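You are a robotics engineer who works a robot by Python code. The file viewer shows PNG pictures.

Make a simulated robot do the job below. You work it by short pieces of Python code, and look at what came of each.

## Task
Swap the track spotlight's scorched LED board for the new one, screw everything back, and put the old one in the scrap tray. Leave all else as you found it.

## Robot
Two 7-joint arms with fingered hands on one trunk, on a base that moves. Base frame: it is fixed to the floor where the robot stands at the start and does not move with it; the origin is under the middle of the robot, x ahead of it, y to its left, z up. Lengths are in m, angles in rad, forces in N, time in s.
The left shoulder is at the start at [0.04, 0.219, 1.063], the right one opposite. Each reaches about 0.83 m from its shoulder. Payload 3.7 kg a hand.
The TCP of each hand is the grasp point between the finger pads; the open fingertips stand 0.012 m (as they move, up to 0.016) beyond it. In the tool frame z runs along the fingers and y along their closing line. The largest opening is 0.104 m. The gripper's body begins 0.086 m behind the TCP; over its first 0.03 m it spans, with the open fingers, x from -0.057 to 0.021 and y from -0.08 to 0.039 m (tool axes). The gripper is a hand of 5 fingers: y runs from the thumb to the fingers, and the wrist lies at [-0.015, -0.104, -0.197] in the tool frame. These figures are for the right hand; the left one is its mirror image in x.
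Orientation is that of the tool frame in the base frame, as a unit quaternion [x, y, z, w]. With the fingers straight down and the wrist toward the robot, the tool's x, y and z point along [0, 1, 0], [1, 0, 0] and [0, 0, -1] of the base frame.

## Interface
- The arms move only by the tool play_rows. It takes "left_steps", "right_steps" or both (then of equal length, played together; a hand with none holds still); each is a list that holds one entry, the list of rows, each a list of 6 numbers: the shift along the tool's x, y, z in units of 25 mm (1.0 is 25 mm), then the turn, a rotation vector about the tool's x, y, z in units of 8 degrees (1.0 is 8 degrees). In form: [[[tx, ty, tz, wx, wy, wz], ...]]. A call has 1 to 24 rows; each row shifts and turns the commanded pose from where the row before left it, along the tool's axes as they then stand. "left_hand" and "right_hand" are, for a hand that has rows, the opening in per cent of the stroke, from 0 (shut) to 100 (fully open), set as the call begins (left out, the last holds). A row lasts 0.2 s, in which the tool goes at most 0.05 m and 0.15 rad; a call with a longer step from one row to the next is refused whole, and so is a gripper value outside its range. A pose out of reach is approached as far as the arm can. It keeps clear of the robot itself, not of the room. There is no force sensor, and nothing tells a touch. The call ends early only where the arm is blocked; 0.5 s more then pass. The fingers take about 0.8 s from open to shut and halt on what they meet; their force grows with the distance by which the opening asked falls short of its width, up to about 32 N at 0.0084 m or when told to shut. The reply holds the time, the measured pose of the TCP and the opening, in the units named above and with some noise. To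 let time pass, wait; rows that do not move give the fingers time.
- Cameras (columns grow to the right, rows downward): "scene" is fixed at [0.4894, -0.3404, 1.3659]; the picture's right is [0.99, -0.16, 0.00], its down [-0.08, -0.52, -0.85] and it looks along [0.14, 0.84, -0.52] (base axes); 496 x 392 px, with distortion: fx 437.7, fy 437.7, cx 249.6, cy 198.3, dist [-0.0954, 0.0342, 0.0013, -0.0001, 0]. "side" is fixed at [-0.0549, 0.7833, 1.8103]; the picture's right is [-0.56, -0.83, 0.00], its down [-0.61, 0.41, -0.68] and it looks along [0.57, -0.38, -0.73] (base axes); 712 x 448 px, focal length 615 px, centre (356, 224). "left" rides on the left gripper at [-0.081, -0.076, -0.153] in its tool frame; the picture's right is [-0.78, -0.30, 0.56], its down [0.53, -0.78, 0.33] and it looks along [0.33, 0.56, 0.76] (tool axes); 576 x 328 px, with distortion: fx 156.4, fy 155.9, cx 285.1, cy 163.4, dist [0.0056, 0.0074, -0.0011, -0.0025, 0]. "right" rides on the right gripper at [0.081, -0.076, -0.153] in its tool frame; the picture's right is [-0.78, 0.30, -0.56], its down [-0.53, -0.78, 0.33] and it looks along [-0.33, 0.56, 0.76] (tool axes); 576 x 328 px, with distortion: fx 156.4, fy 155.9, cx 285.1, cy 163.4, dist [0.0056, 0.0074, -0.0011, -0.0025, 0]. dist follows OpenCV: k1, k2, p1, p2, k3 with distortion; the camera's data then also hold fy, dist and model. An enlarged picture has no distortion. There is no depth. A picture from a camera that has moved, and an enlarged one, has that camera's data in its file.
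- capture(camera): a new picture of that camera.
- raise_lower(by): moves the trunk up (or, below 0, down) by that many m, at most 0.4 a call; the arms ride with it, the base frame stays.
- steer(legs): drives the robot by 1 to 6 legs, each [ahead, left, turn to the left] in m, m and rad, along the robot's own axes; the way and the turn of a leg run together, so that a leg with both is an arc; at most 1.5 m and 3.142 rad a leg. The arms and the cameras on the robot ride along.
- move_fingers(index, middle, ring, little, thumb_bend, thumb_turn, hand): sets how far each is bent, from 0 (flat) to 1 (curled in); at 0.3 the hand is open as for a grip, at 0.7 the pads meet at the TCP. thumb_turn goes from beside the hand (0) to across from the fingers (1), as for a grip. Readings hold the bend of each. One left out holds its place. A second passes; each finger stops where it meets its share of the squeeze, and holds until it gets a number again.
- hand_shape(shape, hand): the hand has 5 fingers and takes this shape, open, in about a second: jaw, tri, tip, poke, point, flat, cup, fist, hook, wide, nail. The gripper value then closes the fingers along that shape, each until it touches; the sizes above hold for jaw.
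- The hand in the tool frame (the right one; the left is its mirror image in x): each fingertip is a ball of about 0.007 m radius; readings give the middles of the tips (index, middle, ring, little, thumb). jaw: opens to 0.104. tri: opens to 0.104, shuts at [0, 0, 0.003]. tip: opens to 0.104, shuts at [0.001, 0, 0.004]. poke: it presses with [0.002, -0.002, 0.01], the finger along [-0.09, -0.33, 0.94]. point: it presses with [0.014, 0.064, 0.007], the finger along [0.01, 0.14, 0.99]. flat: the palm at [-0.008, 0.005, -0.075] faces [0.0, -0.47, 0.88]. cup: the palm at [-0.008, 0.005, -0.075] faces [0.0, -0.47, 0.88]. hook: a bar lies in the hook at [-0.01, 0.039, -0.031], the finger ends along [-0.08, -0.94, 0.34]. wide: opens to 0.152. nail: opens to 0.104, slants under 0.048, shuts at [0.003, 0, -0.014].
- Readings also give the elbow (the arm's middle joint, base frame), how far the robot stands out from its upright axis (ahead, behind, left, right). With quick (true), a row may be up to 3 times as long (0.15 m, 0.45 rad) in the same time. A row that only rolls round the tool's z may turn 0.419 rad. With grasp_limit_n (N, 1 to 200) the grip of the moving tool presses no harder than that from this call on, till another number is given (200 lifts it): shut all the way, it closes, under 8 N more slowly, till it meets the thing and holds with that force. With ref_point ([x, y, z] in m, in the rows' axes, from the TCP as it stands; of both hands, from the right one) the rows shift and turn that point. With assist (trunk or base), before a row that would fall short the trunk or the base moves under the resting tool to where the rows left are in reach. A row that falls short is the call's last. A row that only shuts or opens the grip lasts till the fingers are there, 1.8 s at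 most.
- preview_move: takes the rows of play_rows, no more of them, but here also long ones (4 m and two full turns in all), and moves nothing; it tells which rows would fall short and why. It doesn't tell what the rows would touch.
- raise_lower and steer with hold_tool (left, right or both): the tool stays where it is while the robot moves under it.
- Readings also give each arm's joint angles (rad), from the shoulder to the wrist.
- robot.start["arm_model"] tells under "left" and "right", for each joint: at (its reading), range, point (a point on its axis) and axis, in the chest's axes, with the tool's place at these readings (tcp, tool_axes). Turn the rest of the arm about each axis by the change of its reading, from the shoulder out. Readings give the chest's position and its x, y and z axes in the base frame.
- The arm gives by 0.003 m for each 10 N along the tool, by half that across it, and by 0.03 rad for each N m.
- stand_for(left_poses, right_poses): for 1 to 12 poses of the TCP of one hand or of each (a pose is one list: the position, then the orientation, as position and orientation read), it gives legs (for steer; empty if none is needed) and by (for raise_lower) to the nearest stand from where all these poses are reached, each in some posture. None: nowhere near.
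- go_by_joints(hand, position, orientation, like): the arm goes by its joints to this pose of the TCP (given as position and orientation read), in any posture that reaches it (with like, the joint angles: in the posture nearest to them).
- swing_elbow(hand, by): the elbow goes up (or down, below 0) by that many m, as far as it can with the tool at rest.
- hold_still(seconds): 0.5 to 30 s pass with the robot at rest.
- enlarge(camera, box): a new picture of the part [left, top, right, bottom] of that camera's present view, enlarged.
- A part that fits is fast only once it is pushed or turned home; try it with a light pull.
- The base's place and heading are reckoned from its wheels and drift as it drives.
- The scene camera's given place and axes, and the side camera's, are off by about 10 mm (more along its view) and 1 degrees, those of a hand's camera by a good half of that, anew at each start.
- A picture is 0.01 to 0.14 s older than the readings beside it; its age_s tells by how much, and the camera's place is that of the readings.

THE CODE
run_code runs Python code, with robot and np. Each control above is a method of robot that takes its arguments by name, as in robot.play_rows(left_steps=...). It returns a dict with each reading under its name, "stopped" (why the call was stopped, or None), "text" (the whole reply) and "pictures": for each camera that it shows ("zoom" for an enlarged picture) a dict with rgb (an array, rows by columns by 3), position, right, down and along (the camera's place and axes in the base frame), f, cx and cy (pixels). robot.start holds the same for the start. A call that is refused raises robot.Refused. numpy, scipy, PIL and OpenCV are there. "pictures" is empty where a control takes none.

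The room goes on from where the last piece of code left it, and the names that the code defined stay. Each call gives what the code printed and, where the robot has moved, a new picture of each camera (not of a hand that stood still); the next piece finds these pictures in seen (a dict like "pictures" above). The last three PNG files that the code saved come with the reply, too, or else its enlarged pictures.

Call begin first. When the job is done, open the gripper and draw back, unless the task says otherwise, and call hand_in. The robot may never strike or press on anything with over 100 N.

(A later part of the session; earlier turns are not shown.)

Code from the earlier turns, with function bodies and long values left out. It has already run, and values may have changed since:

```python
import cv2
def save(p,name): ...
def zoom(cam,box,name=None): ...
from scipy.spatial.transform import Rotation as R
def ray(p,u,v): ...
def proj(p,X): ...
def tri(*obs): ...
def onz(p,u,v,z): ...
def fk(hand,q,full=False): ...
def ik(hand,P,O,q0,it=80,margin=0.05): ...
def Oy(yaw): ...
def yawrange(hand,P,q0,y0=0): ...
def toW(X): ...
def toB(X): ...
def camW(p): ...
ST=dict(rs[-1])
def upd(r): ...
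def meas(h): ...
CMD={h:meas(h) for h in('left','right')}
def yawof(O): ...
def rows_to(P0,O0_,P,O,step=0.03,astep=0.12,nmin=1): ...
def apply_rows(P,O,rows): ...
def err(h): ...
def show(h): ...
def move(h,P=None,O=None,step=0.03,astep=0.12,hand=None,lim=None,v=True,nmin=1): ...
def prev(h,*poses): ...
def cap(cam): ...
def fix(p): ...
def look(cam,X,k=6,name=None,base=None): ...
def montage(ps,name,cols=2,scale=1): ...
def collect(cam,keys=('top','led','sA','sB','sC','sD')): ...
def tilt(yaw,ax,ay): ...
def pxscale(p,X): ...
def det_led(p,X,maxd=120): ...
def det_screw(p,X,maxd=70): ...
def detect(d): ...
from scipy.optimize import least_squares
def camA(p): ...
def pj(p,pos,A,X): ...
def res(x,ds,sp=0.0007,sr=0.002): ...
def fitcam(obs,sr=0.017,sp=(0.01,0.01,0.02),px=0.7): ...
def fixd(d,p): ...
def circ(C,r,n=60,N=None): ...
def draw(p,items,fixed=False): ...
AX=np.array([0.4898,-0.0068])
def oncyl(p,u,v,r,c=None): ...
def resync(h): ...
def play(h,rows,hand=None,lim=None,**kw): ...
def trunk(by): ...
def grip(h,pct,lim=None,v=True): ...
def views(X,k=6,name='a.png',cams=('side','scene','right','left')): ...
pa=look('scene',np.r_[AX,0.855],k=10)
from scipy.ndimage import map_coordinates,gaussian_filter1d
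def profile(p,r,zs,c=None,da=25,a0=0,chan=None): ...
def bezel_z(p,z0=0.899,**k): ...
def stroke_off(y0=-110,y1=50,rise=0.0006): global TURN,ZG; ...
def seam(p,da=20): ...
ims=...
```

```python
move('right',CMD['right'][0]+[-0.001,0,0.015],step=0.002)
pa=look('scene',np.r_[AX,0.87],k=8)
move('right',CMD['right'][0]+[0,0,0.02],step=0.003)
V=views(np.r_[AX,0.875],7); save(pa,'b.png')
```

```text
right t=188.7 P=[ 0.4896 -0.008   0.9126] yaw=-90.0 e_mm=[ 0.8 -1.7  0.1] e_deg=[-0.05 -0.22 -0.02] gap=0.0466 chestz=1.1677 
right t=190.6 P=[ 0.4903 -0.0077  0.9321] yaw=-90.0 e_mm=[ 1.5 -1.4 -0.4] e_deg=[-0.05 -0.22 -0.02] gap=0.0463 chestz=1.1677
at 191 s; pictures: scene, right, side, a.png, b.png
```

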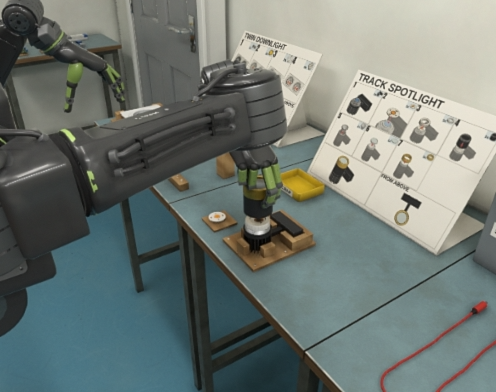

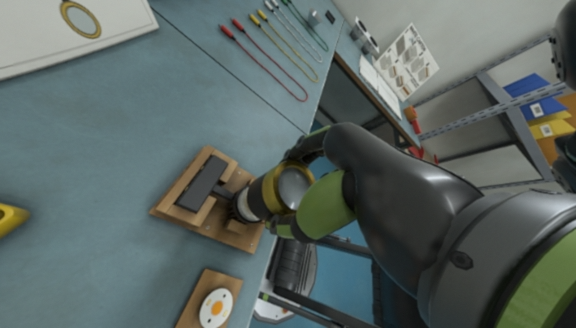

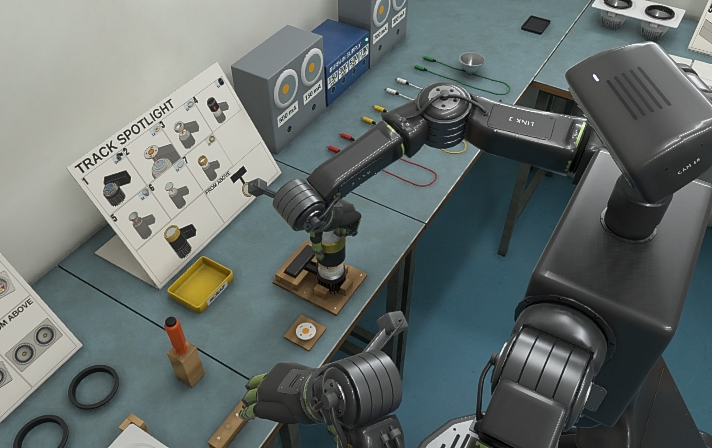

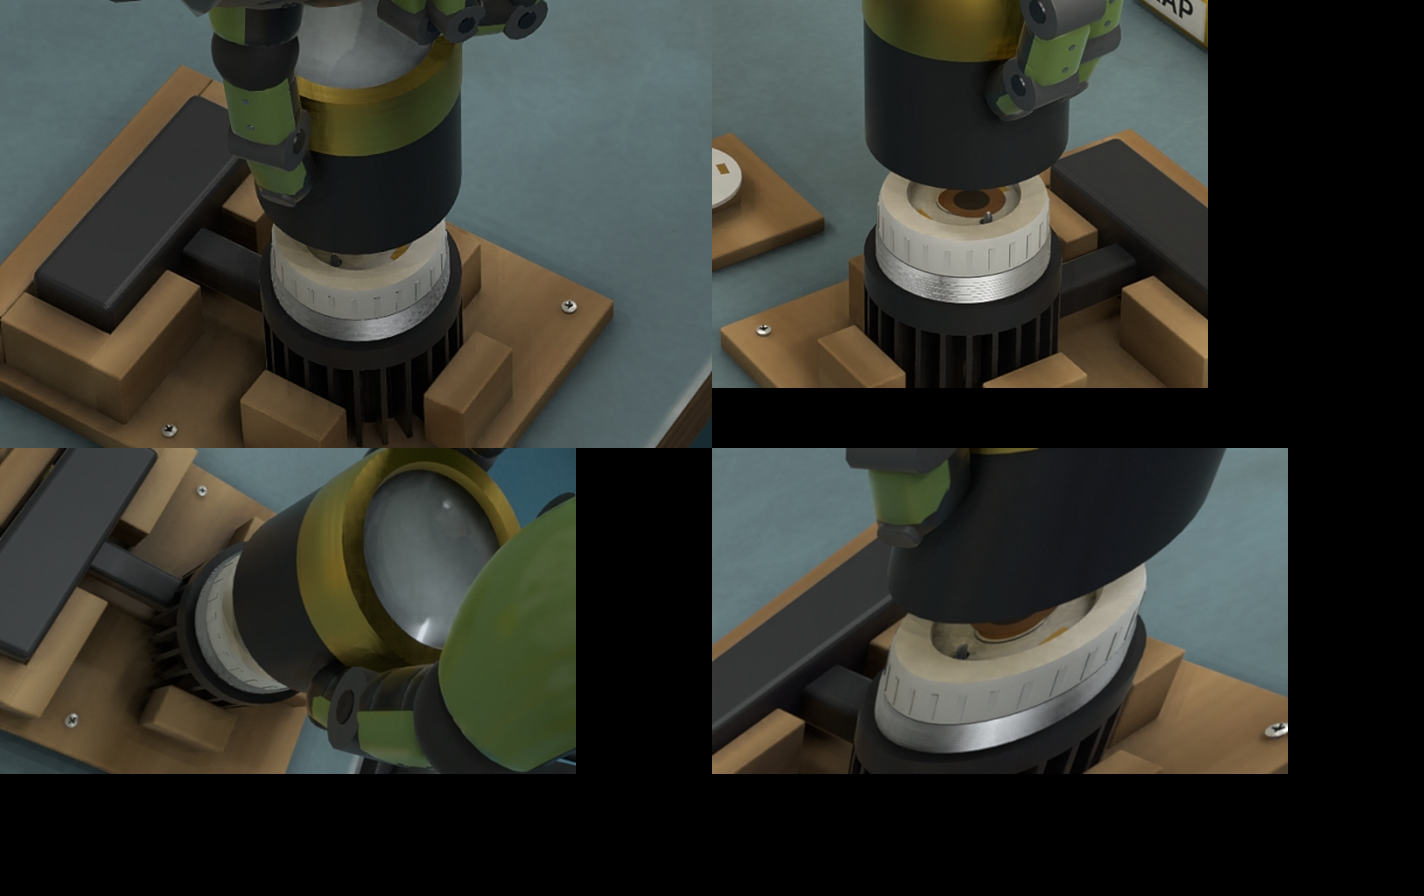

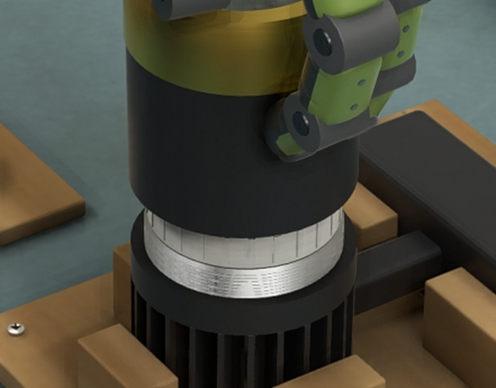

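```python
move('right',CMD['right'][0]+[0,0,0.015],step=0.008)
BP=np.array([0.50,-0.175])
move('right',np.r_[BP,0.947],-45,step=0.015,astep=0.08)
move('right',np.r_[BP,0.86],-45,step=0.012)
pa=look('scene',[0.44,0.09,0.806],k=12); pb=look('side',[0.44,0.09,0.806],k=16)
pc=look('scene',np.r_[BP,0.82],k=6); pd=look('side',np.r_[BP,0.82],k=6)
montage([pa,pb,pc,pd],'a.png')
```

```text
right t=191.4 P=[ 0.4903 -0.0085  0.9495] yaw=-90.0 e_mm=[ 1.5 -2.2  2. ] e_deg=[-0.05 -0.22 -0.02] gap=0.0462 chestz=1.1677 
right t=194.3 P=[ 0.5014 -0.1752  0.9488] yaw=-44.8 e_mm=[ 1.4 -0.2  1.8] e_deg=[ 0.19 -0.43  0.23] gap=0.0462 chestz=1.1661 
right t=196.3 P=[ 0.5022 -0.1757  0.8595] yaw=-44.8 e_mm=[ 2.2 -0.7 -0.5] e_deg=[ 0.06 -0.34  0.23] gap=0.046 chestz=1.1661
at 196 s; pictures: scene, right, side, a.png
```

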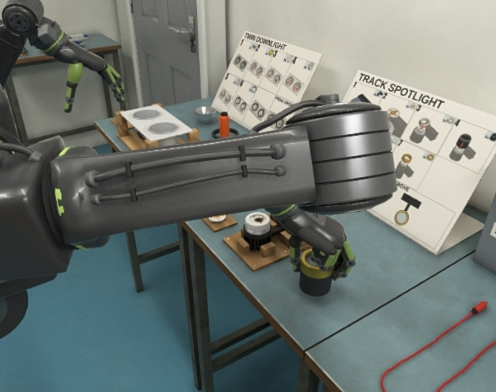

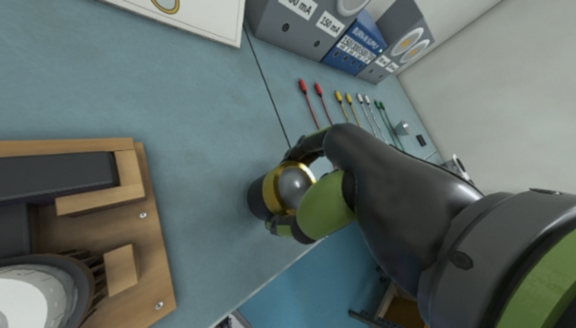

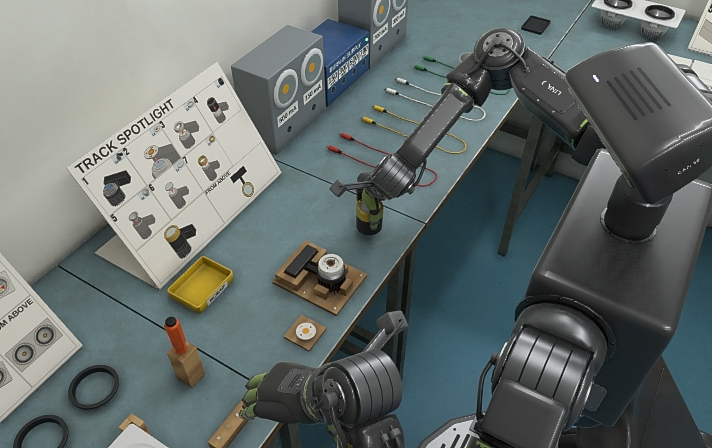

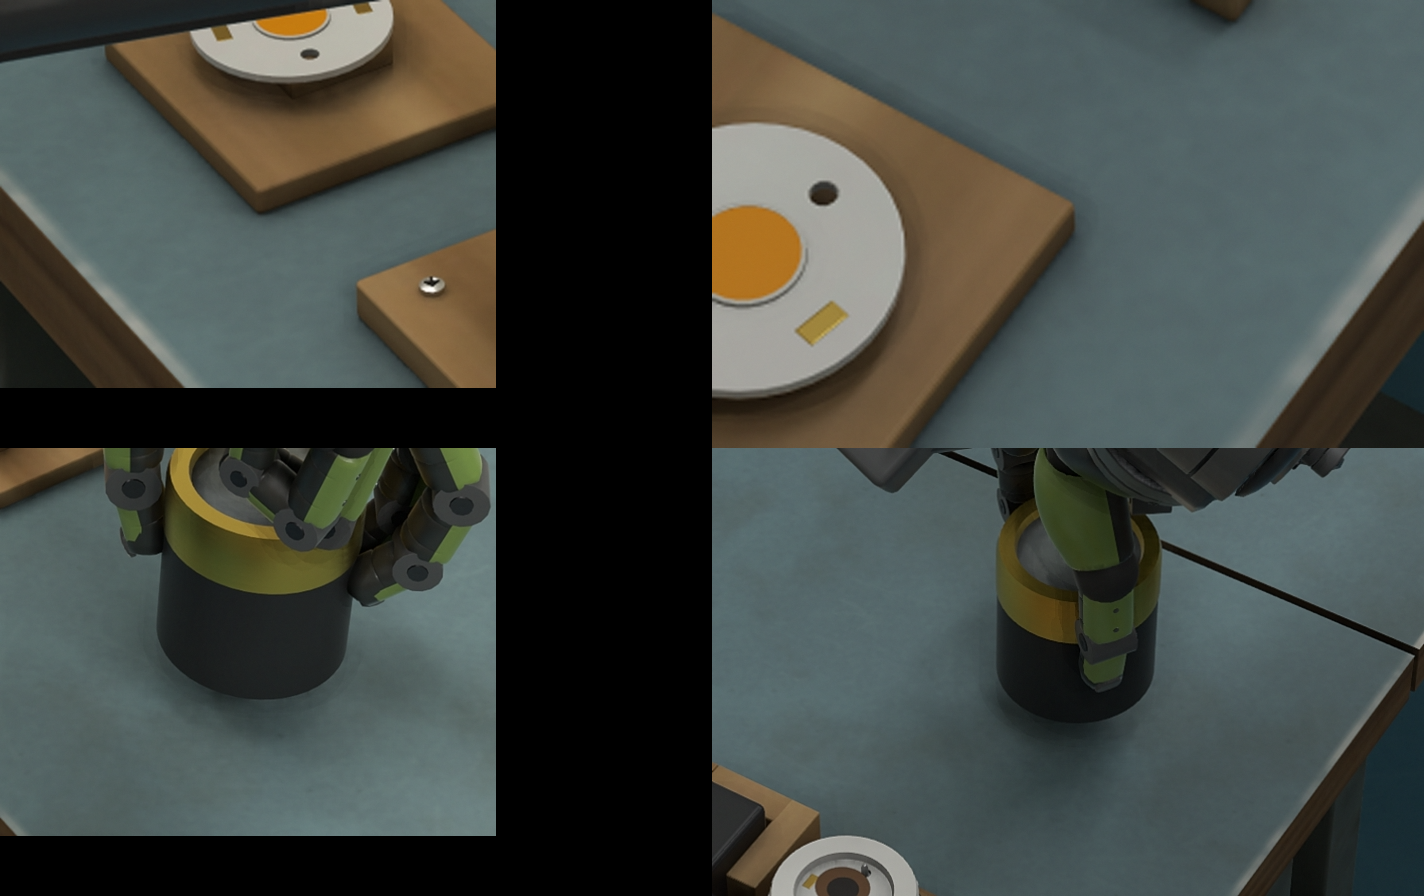

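```python
print('stand corner bottom',tri((fix(pa),261,213),(fix(pb),1074-712,226)))
print('stand corner top',tri((fix(pa),260,193),(fix(pb),1073-712,206)))
print('jig corner bottom',tri((fix(pa),358,317),(fix(pb),1236-712,22)))
for z in(0.850,0.845,0.843,0.841,0.8395):
    move('right',np.r_[BP,z],step=0.002)
pc=look('scene',np.r_[BP,0.82],k=7); pd=look('side',np.r_[BP,0.82],k=8)
montage([pc,pd],'a.png')
```

```text
stand corner bottom (array([0.4415, 0.0889, 0.8033]), [0.00015809924879908263, 0.0001580992487991493])
stand corner top (array([0.4415, 0.089 , 0.8077]), [0.0001927178977833389, 0.0001927178977830688])
jig corner bottom (array([0.4408, 0.0531, 0.8027]), [0.00012986294415834494, 0.00012986294415820438])
right t=197.7 P=[ 0.5017 -0.1763  0.851 ] yaw=-44.8 e_mm=[ 1.7 -1.3  1. ] e_deg=[ 0.06 -0.34  0.23] gap=0.0466 chestz=1.1662 
right t=198.6 P=[ 0.503  -0.1765  0.8461] yaw=-44.8 e_mm=[ 3.  -1.5  1.1] e_deg=[ 0.06 -0.34  0.23] gap=0.0466 chestz=1.1662 
right t=199.1 P=[ 0.5028 -0.1758  0.845 ] yaw=-44.8 e_mm=[ 2.8 -0.8  2. ] e_deg=[ 0.06 -0.34  0.23] gap=0.0466 chestz=1.1662 
right t=199.6 P=[ 0.502  -0.1756  0.8418] yaw=-44.8 e_mm=[ 2.  -0.6  0.8] e_deg=[ 0.06 -0.34  0.23] gap=0.0466 chestz=1.1662 
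right t=200.0 P=[ 0.5026 -0.1765  0.8403] yaw=-44.8 e_mm=[ 2.6 -1.5  0.8] e_deg=[ 0.06 -0.34  0.23] gap=0.0466 chestz=1.1662
at 200 s; pictures: scene, right, side, a.png
```

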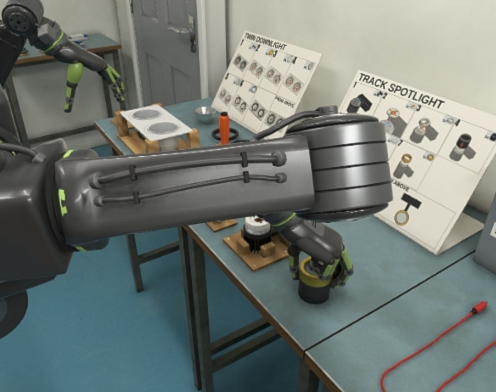

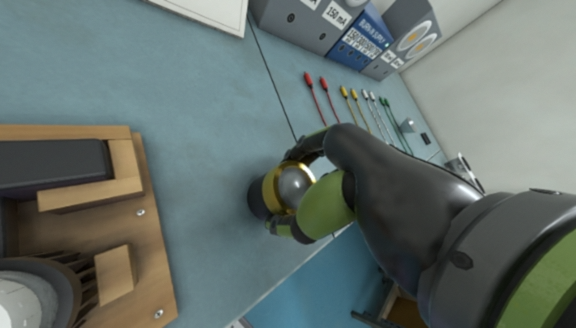

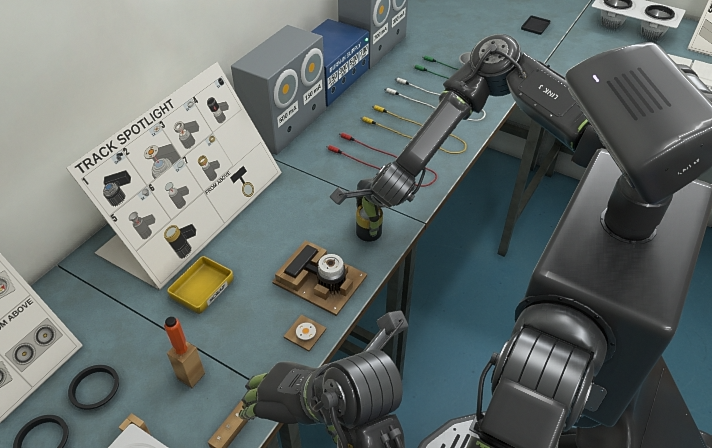

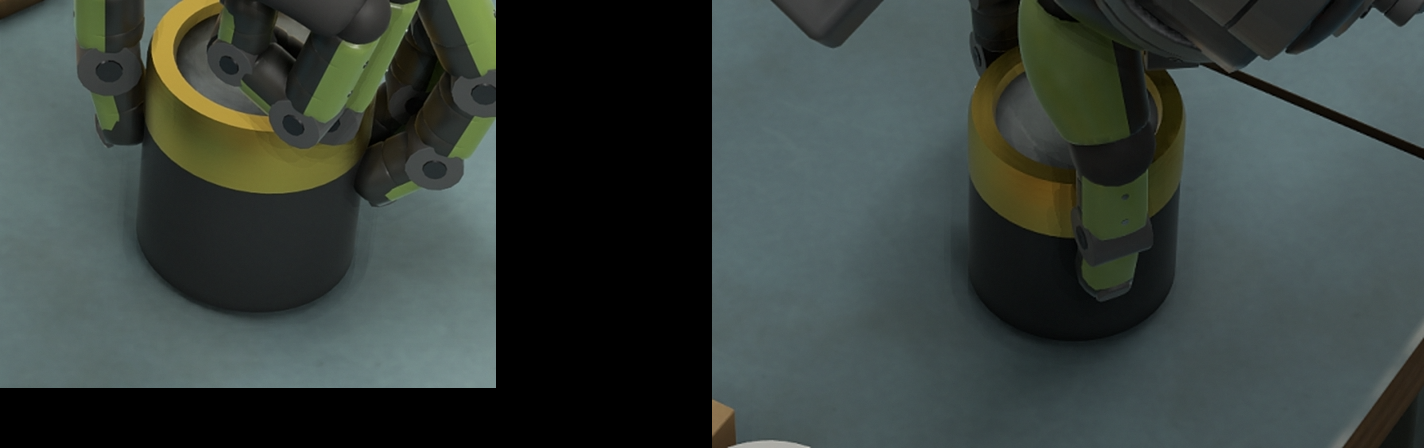

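```python
ZT=0.803
move('right',np.r_[BP,0.838],step=0.002); PB_set=meas('right')
grip('right',55,lim=10); grip('right',80)
move('right',np.r_[BP,0.94],step=0.015)
resync('right')
move('right',np.r_[AX,0.94],-90)
V=views(np.r_[AX,0.868],9)
```

```text
right t=200.7 P=[ 0.5015 -0.1774  0.8386] yaw=-44.8 e_mm=[ 1.5 -2.4  0.6] e_deg=[ 0.06 -0.34  0.23] gap=0.0466 chestz=1.1662 
right t=201.8 P=[ 0.5014 -0.177   0.839 ] yaw=-44.8 e_mm=[ 1.4 -2.   1. ] e_deg=[ 0.06 -0.34  0.23] gap=0.0582 chestz=1.1662 
   tips [[0.0089, 0.0343, 0.0044], [-0.0083, 0.0346, 0.0037], [-0.0006, -0.0378, 0.0028]] [0.48, 0.48, 0.99, 1.0, 0.47, 1.0]
right t=202.5 P=[ 0.5014 -0.1771  0.8389] yaw=-44.8 e_mm=[ 1.4 -2.1  0.9] e_deg=[ 0.06 -0.34  0.23] gap=0.083 chestz=1.1662 
   tips [[0.0089, 0.048, 0.004], [-0.0088, 0.0492, 0.0036], [0.0001, -0.0504, 0.0038]] [0.38, 0.38, 0.96, 0.96, 0.38, 0.99]
right t=204.3 P=[ 0.5005 -0.1766  0.9413] yaw=-44.8 e_mm=[ 0.5 -1.6  1.3] e_deg=[ 0.06 -0.34  0.23] gap=0.083 chestz=1.1662 
right t=206.3 P=[ 0.4903 -0.0063  0.9393] yaw=-90.3 e_mm=[ 0.5  0.5 -0.7] e_deg=[-0.2   0.16 -0.27] gap=0.083 chestz=1.1747
at 206 s; pictures: scene, right, side, a.png
```

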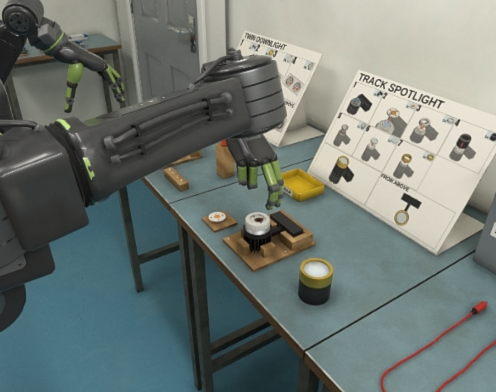

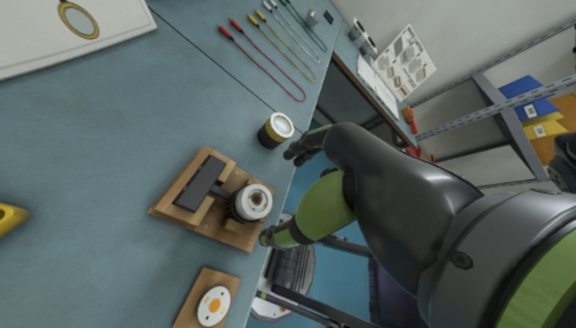

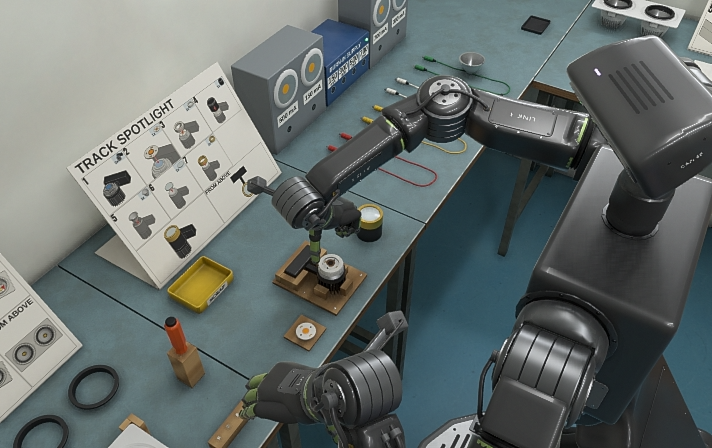

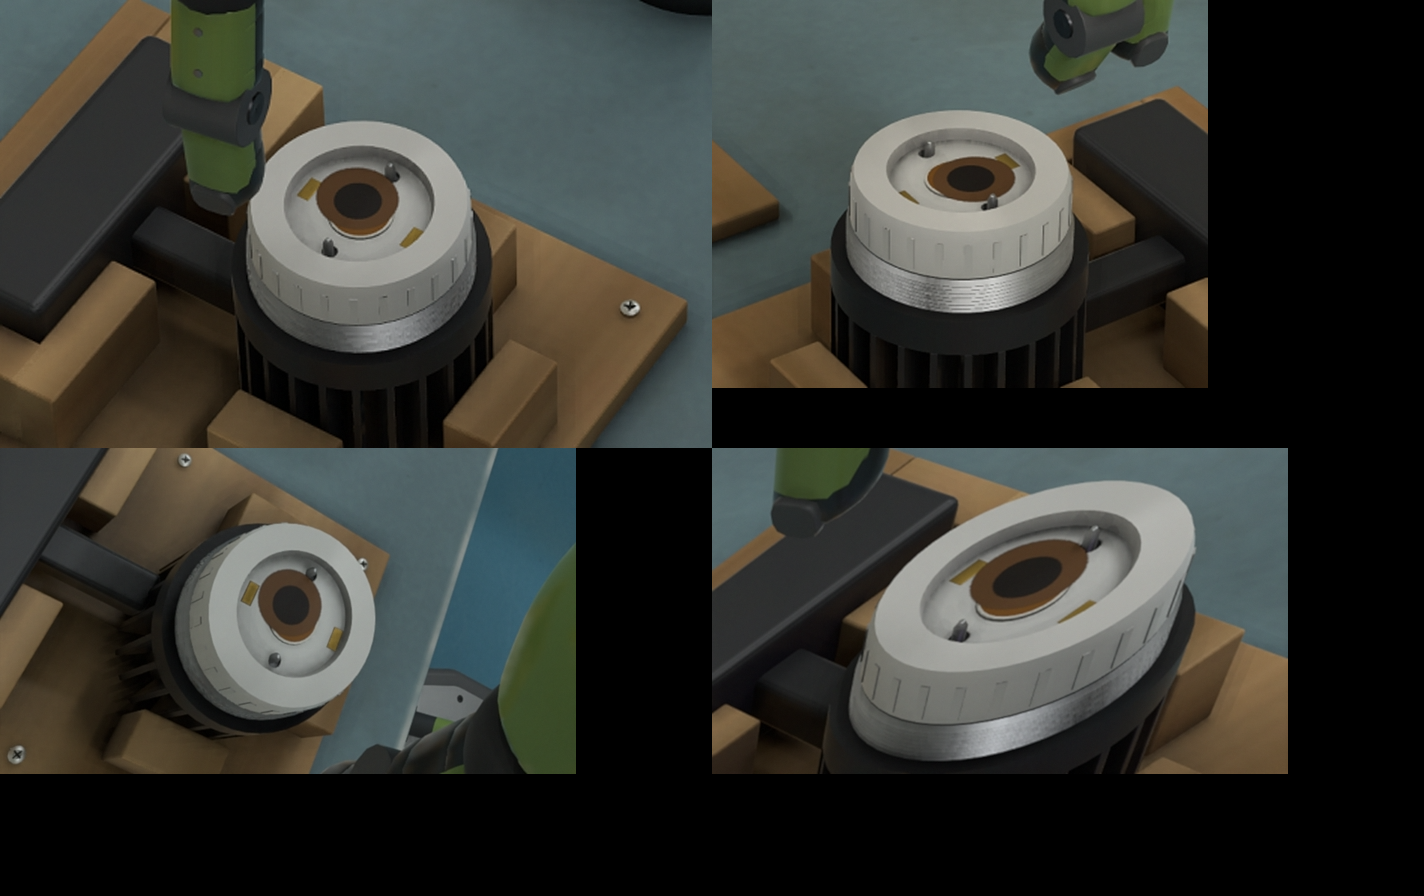

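```python
def edge_pts(p,C,r,N=None,w=8,n=72,sign=0,chan=None,arc=None,fixed=False,thr=4):
    q=p if fixed else fix(p)
    im=np.asarray(p['rgb']).astype(float); g=im.mean(2) if chan is None else chan(im)
    a=proj(q,circ(C,r,n,N)); b=proj(q,circ(C,r*1.02,n,N)); out=[]
    t=np.roll(a,-1,0)-np.roll(a,1,0); nn=np.stack([t[:,1],-t[:,0]],1); nn/=np.linalg.norm(nn,axis=1)[:,None]
    nn*=np.sign(((b-a)*nn).sum(1))[:,None]; s=np.arange(-w,w+.01,0.25)
    for i in range(n):
        if arc is not None and not arc(360*i/n): continue
        pts=a[i]+s[:,None]*nn[i]
        if pts.min()<1 or pts[:,0].max()>g.shape[1]-2 or pts[:,1].max()>g.shape[0]-2: continue
        tt=np.array([-nn[i,1],nn[i,0]])
        v=np.mean([map_coordinates(g,[pts[:,1]+k*tt[1],pts[:,0]+k*tt[0]],order=1,mode='nearest') for k in(-1,0,1)],0)
        d=gaussian_filter1d(v,3,order=1)*4; d=np.abs(d) if sign==0 else d*sign
        j=np.argmax(d)
        if d[j]>thr and 1<j<len(s)-2: out.append(pts[j])
    return np.array(out).reshape(-1,2)
def fit_circle(ps,C,r,free='xyzr',ws=(10,5,3),fixed=False,v=True,**k):
    C=np.array(C,float); ps=[p if fixed else fix(p) for p in ps]
    arcs=k.pop('arcs',[None]*len(ps))
    for w in ws:
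        E=[edge_pts(p,C,r,w=w,fixed=True,arc=a,**k) for p,a in zip(ps,arcs)]
        rays=[np.array([ray(p,*uv)[1] for uv in e]).reshape(-1,3) for p,e in zip(ps,E)]
        idx=['xyzr'.index(c) for c in free]; x0=np.r_[C,r]
        def f(x):
            y=x0.copy();y[idx]=x;o=[]
            for p,d in zip(ps,rays):
                X=p['position']+d*((y[2]-p['position'][2])/d[:,2])[:,None]
                o.append((np.linalg.norm(X[:,:2]-y[:2],axis=1)-y[3])*1000)
            return np.concatenate(o)
        s=least_squares(f,x0[idx],loss='cauchy',f_scale=0.15,x_scale=1e-3); x0[idx]=s.x;C=x0[:3];r=x0[3]
    if v: print('circle',C.round(5),round(r,5),'n',[len(e) for e in E],'med mm',np.median(np.abs(s.fun)).round(3))
    return C,r
C0=tri((fix(V['side']),360,190),(fix(V['scene']),961-712,170))[0]; print(C0)
Ci,ri=fit_circle([V['side'],V['scene']],C0,0.0165)
Co,ro=fit_circle([V['side'],V['scene']],C0,0.024)
AX=Ci[:2].copy()
for v in(231,278,312,354): print(v,oncyl(V['scene'],250,v,0.0245 if v<300 else (0.025 if v<340 else 0.028)))
montage([draw(V[c],[circ(Ci,ri),circ(Co,ro)]) for c in V],'a.png')
```

```text
[ 0.4894 -0.0077  0.8776]
circle [ 0.4895 -0.006   0.8762] 0.01657 n [72, 72] med mm 0.052
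circle [ 0.4895 -0.006   0.8762] 0.02383 n [70, 70] med mm 0.062
231 [ 0.4759 -0.0264  0.8766]
278 [ 0.4761 -0.0265  0.8641]
312 [ 0.4759 -0.027   0.8554]
354 [ 0.4743 -0.0296  0.8462]
at 206 s; pictures: a.png
```

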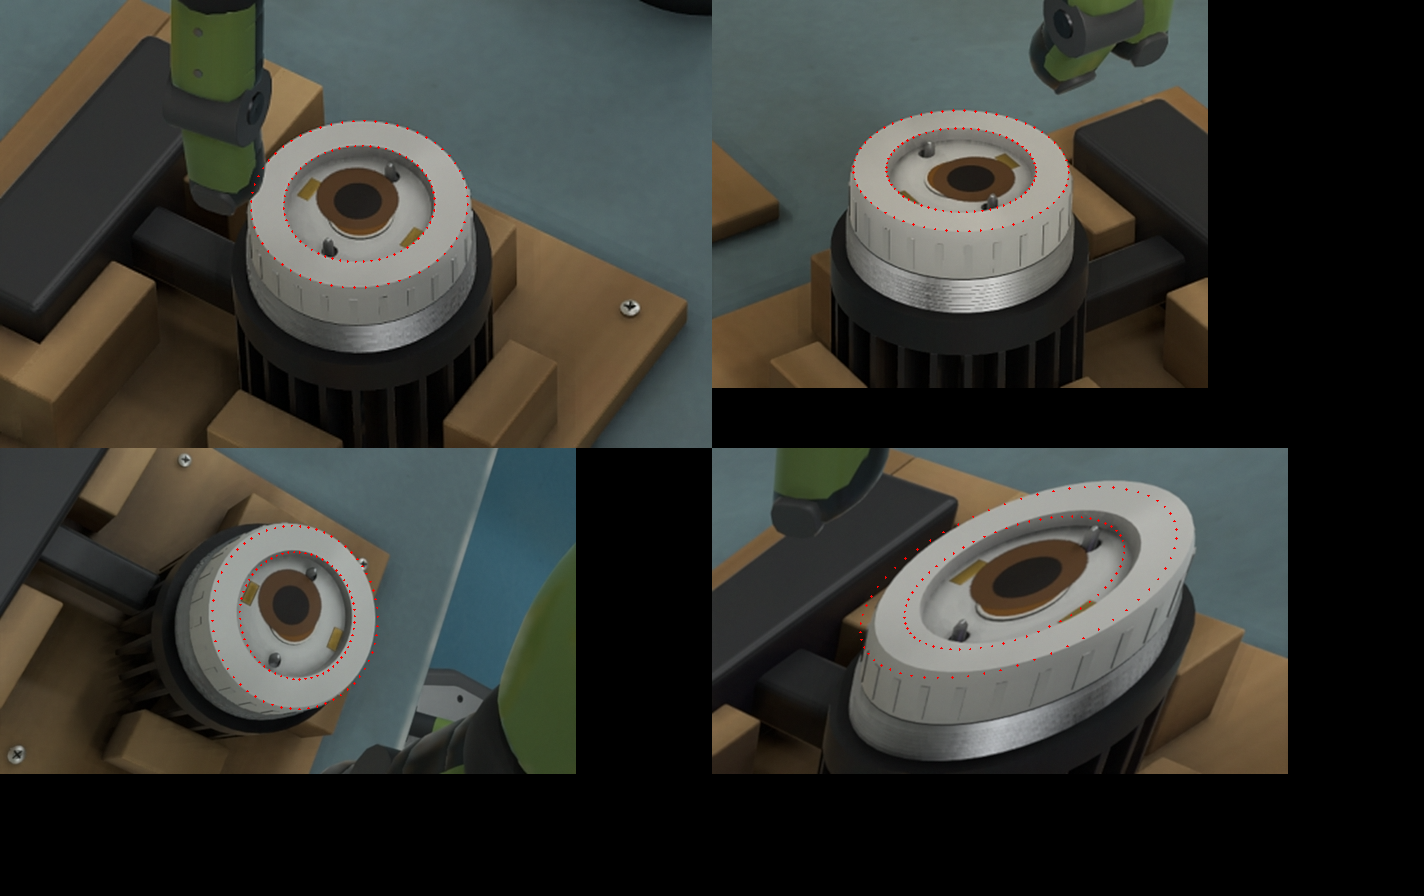

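```python
def settle(h,P,O=None,tol=0.0007,n=3,v=True):
    P=np.array(P,float)
    O=CMD[h][1] if O is None else (Oy(O) if np.isscalar(O) else O)
    for i in range(n):
        Pm,Om=meas(h)
        if np.linalg.norm(Pm-P)<tol and R.from_matrix(Om@O.T).magnitude()<0.008: break
        resync(h); move(h,P,O,v=False)
    CMD[h]=(P,O)
    if v: show(h)
def goto(h,P,O=None,**k):
    O=CMD[h][1] if O is None else O
    resync(h); move(h,P,O,v=False,**k); settle(h,P,O)
grip('right',66,v=False)
goto('right',np.r_[AX,0.89],-110,step=0.015)
goto('right',np.r_[AX,0.875],-110,step=0.005)
grip('right',0,lim=22); upd(robot.hold_still(seconds=0.5)); show('right')
V=views(np.r_[AX,0.868],8)
```

```text
right t=209.2 P=[ 0.4891 -0.0057  0.8903] yaw=-109.8 e_mm=[-0.4  0.4  0.3] e_deg=[ 0.32 -0.13  0.18] gap=0.0686 chestz=1.166 
right t=212.4 P=[ 0.4905 -0.0051  0.8757] yaw=-109.8 e_mm=[1.  0.9 0.7] e_deg=[-0.02  0.26  0.18] gap=0.0686 chestz=1.1657 
right t=213.9 P=[ 0.4893 -0.0059  0.875 ] yaw=-109.8 e_mm=[-0.2  0.1 -0. ] e_deg=[-0.02  0.26  0.18] gap=0.0422 chestz=1.1657 
   tips [[0.0088, 0.0282, 0.0041], [-0.0086, 0.027, 0.0041], [-0.0003, -0.0287, 0.003]] [0.54, 0.55, 0.97, 0.98, 0.53, 1.0]
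right t=214.4 P=[ 0.4902 -0.005   0.875 ] yaw=-109.9 e_mm=[ 0.8  1.  -0. ] e_deg=[0.09 0.21 0.06] gap=0.0386 chestz=1.1663
at 214 s; pictures: scene, right, side, a.png
```

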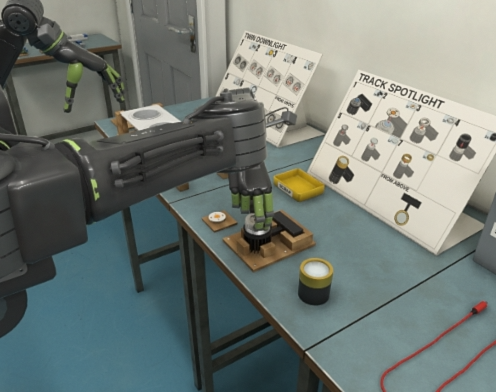

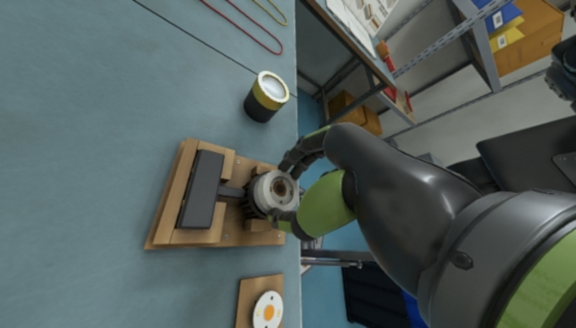

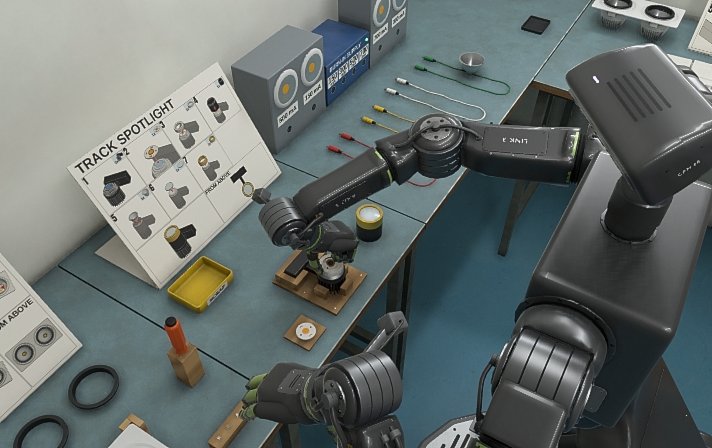

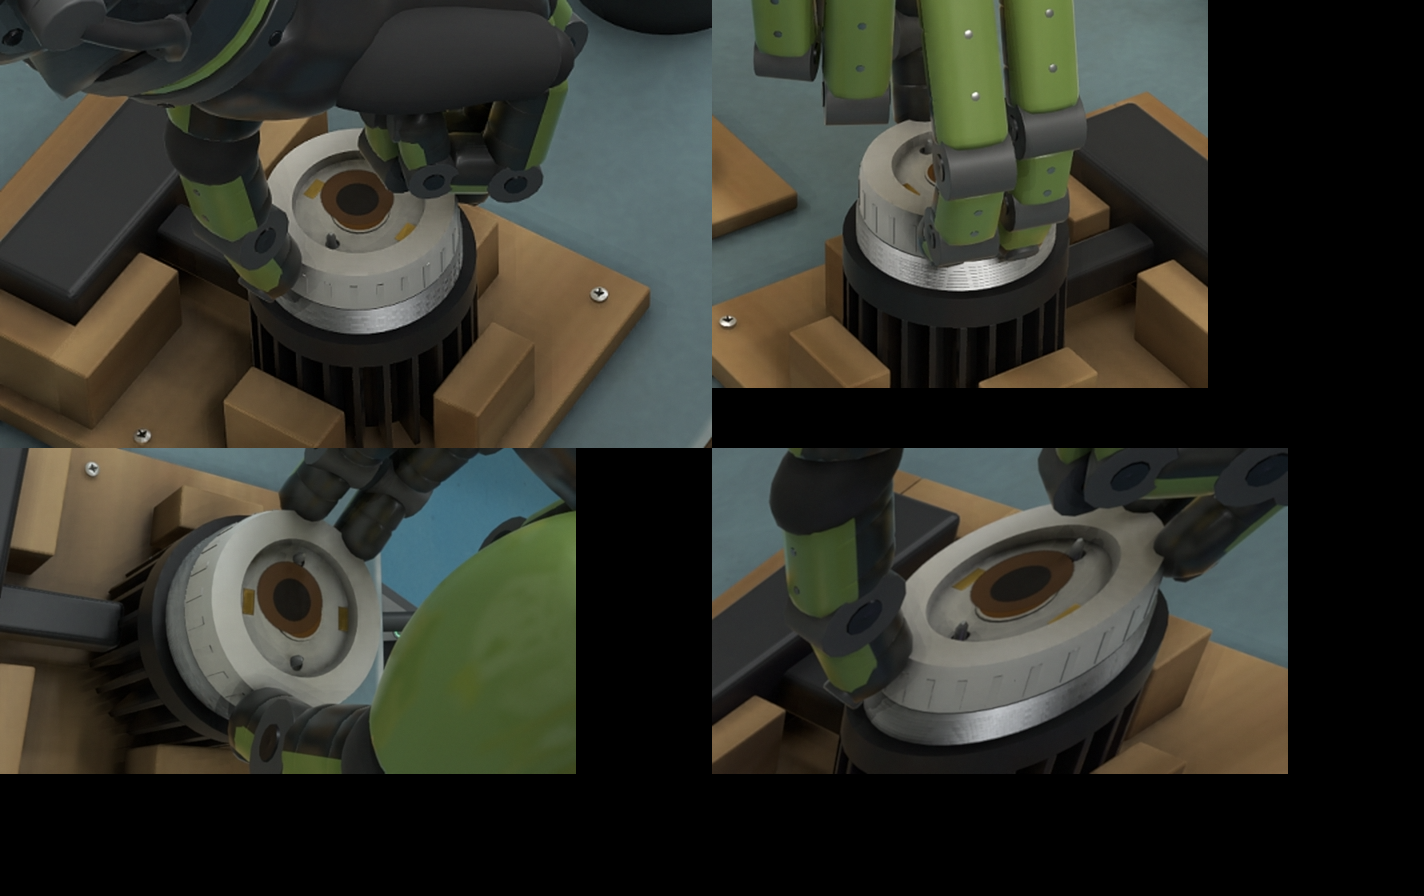

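```python
def tips(h='right'): return np.array(ST[h+'_fingertips'])[[0,1,4]].tolist()
for y in(-105,-100,-95,-90,-80,-60):
    move('right',None,y,astep=0.05); print('    ',tips())
pa=look('scene',np.r_[AX,0.866],k=10)
move('right',np.r_[AX,0.8753],50,astep=0.12)
grip('right',64)
resync('right'); move('right',np.r_[AX,0.8755],-110,astep=0.15); 
pb=look('scene',np.r_[AX,0.866],k=10); pc=look('side',np.r_[AX,0.866],k=12)
montage([pa,pb,pc],'a.png',cols=3)
```

```text
right t=215.2 P=[ 0.4903 -0.0052  0.8754] yaw=-105.0 e_mm=[0.8 0.8 0.4] e_deg=[0. 0. 0.] gap=0.0385 chestz=1.1663 
     [[0.0086, 0.027, 0.0038], [-0.0102, 0.0263, 0.0029], [0.0016, -0.0279, 0.0029]]
right t=216.0 P=[ 0.4882 -0.0047  0.8758] yaw=-100.0 e_mm=[-1.3  1.3  0.8] e_deg=[ 0.    0.   -0.03] gap=0.0385 chestz=1.1663 
     [[0.0086, 0.027, 0.0038], [-0.0102, 0.0263, 0.0029], [0.003, -0.0283, 0.0027]]
right t=216.9 P=[ 0.4897 -0.0069  0.8771] yaw=-95.3 e_mm=[ 0.2 -0.8  2.1] e_deg=[ 0.05 -0.25 -0.28] gap=0.0385 chestz=1.1671 
     [[0.0086, 0.027, 0.0038], [-0.0102, 0.0263, 0.0029], [0.0035, -0.0272, 0.0026]]
right t=217.5 P=[ 0.4901 -0.007   0.877 ] yaw=-90.6 e_mm=[ 0.6 -1.   2. ] e_deg=[-0.16 -0.2  -0.61] gap=0.0383 chestz=1.1673 
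     [[0.0086, 0.027, 0.0038], [-0.0102, 0.0263, 0.0029], [0.0005, -0.028, 0.0032]]
right t=218.7 P=[ 0.4925 -0.007   0.8768] yaw=-80.3 e_mm=[ 3.1 -0.9  1.8] e_deg=[-0.06 -0.45 -0.29] gap=0.0375 chestz=1.1641 
     [[0.0089, 0.0253, 0.0027], [-0.0105, 0.0263, 0.0023], [-0.0046, -0.0266, 0.002]]
right t=220.4 P=[ 0.4912 -0.0058  0.877 ] yaw=-60.1 e_mm=[1.7 0.2 2. ] e_deg=[ 0.12 -0.22 -0.06] gap=0.0377 chestz=1.1663 
     [[0.0103, 0.0252, 0.0028], [-0.0085, 0.0263, 0.0029], [-0.0015, -0.0278, 0.003]]
right t=224.1 P=[ 0.4919 -0.003   0.8823] yaw=50.3 e_mm=[2.5 3.  7. ] e_deg=[ 0.4  -0.66  0.31] gap=0.0298 chestz=1.1682 
right t=225.8 P=[ 0.4901 -0.0057  0.8753] yaw=50.3 e_mm=[ 0.7  0.3 -0. ] e_deg=[ 0.04 -0.16  0.31] gap=0.0672 chestz=1.1692 
   tips [[0.0078, 0.04, 0.0036], [-0.0089, 0.0411, 0.0042], [-0.0002, -0.0416, 0.0036]] [0.44, 0.44, 0.95, 0.96, 0.45, 0.99]
right t=230.0 P=[ 0.4915 -0.0052  0.8761] yaw=-110.1 e_mm=[2.  0.9 0.6] e_deg=[-0.21  0.09 -0.05] gap=0.0671 chestz=1.1636
at 230 s; pictures: scene, right, side
```

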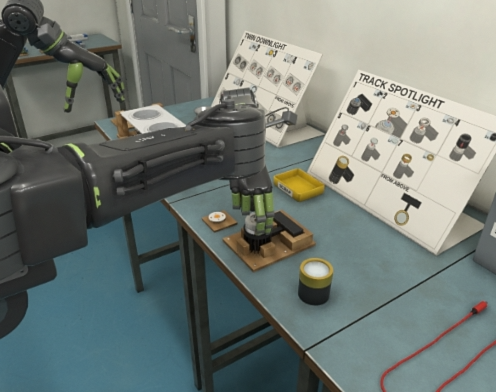

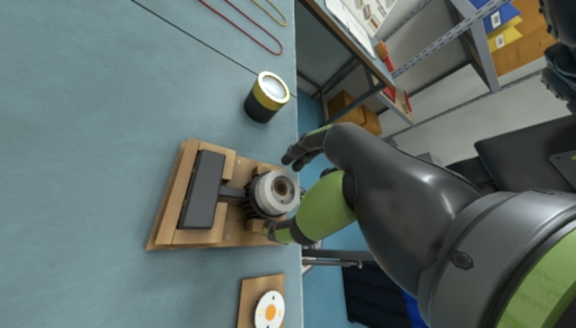

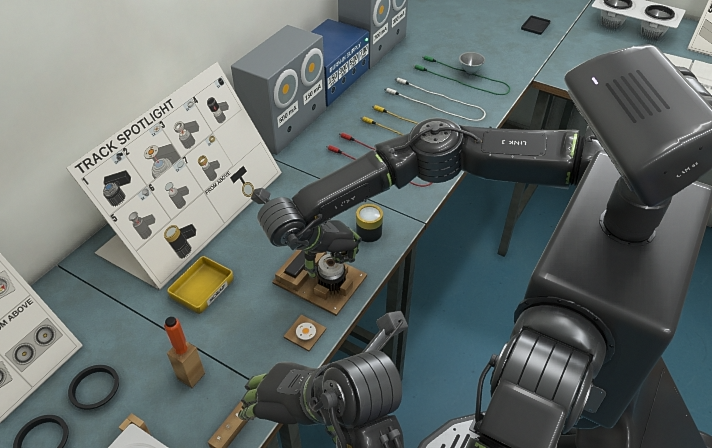

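```python
montage([V['scene'],pa,pb,pc],'a.png',cols=2)
print(fit_circle([pc],Ci,0.01657,free='xy'))
```

```text
circle [ 0.4898 -0.0068  0.8762] 0.01657 n [59] med mm 0.043
(array([ 0.4898, -0.0068,  0.8762]), np.float64(0.01657))
at 230 s; pictures: a.png
```

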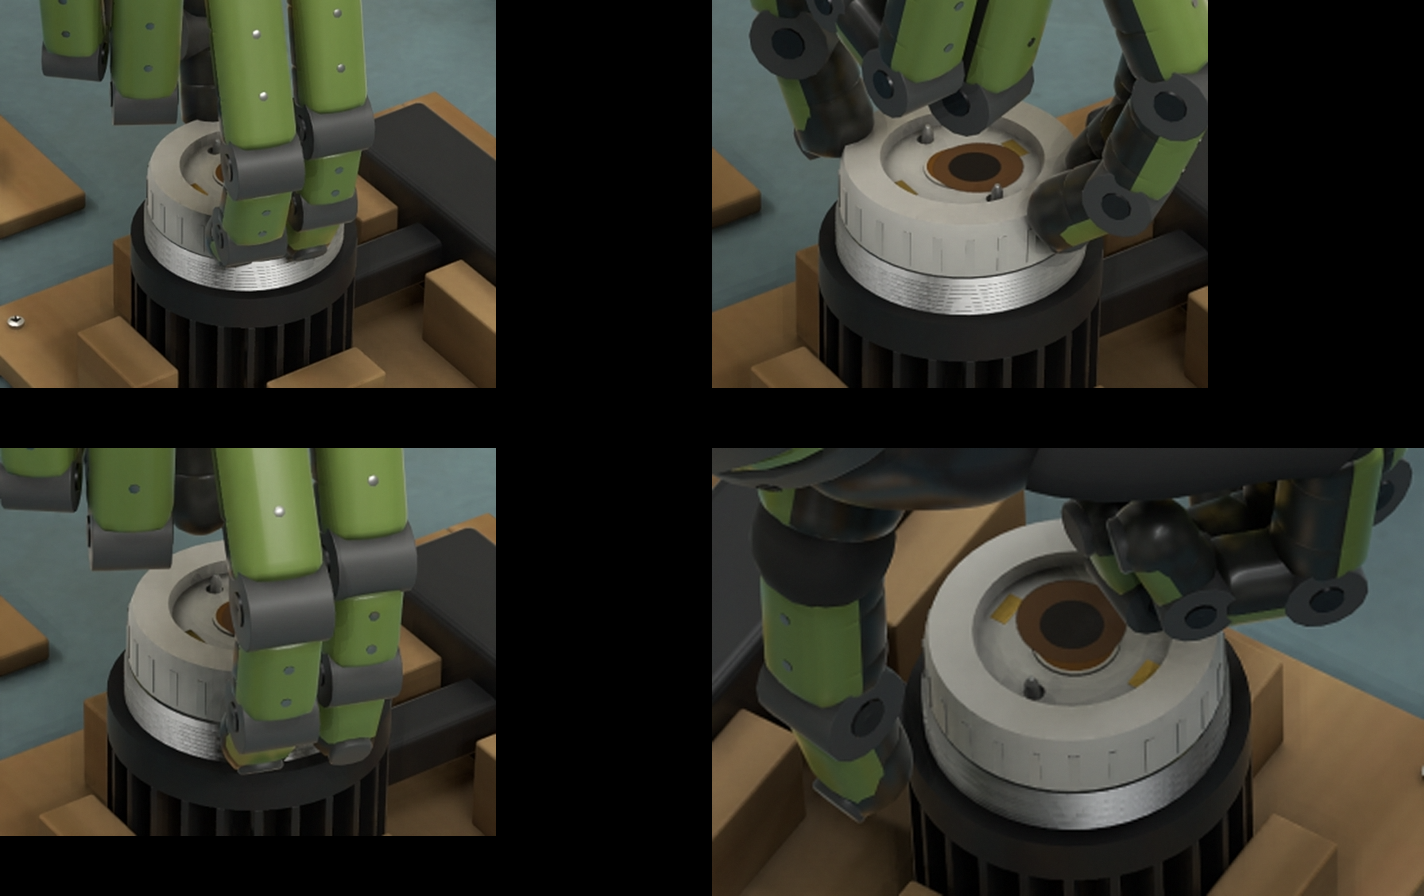

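```python
def unwrap(p,r,z0,z1,a0,a1,c=None,sc=14000):
    c=AX if c is None else c
    q=fix(p); zs=np.arange(z1,z0,-1/sc); an=np.radians(np.arange(a0,a1,np.degrees(1/sc/r)))
    A,Zz=np.meshgrid(an,zs); X=np.stack([c[0]+r*np.cos(A),c[1]+r*np.sin(A),Zz],-1).reshape(-1,3)
    cc=(X-q['position']); cc=np.stack([cc@q['right'],cc@q['down'],cc@q['along']],1)
    u=(q['cx']+q['f']*cc[:,0]/cc[:,2]).reshape(A.shape).astype(np.float32); v=(q['cy']+q['f']*cc[:,1]/cc[:,2]).reshape(A.shape).astype(np.float32)
    return cv2.remap(np.asarray(p['rgb']).astype(np.uint8),u,v,cv2.INTER_CUBIC)
def enh(im,g=2.5):
    f=im.astype(np.float32); b=cv2.GaussianBlur(f,(0,0),12); return np.clip(b+(f-b)*g,0,255).astype(np.uint8)
goto('right',np.r_[AX,0.92],-110,step=0.01)
pd=look('side',np.r_[AX,0.866],k=12); pe=look('scene',np.r_[AX,0.866],k=10)
Cn,_=fit_circle([pd,pe],Ci,0.01657,free='xyz')
Cg,_=fit_circle([V['side']],Ci,0.01657,free='xy')
montage([enh(unwrap(V['side'],0.0242,0.853,0.879,70,190,Cg[:2])),enh(unwrap(pd,0.0242,0.853,0.879,70,190,Cn[:2])),enh(unwrap(pa,0.0242,0.853,0.879,180,300,Cn[:2])),enh(unwrap(pe,0.0242,0.853,0.879,180,300,Cn[:2]))],'a.png',cols=2)
```

```text
right t=233.1 P=[ 0.4902 -0.0055  0.9213] yaw=-109.9 e_mm=[0.7 0.5 1.3] e_deg=[-0.04 -0.11  0.06] gap=0.0671 chestz=1.1622 
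circle [ 0.4896 -0.0065  0.8766] 0.01657 n [69, 65] med mm 0.047
circle [ 0.4896 -0.0061  0.8762] 0.01657 n [63] med mm 0.002
at 233 s; pictures: scene, right, side, a.png
```

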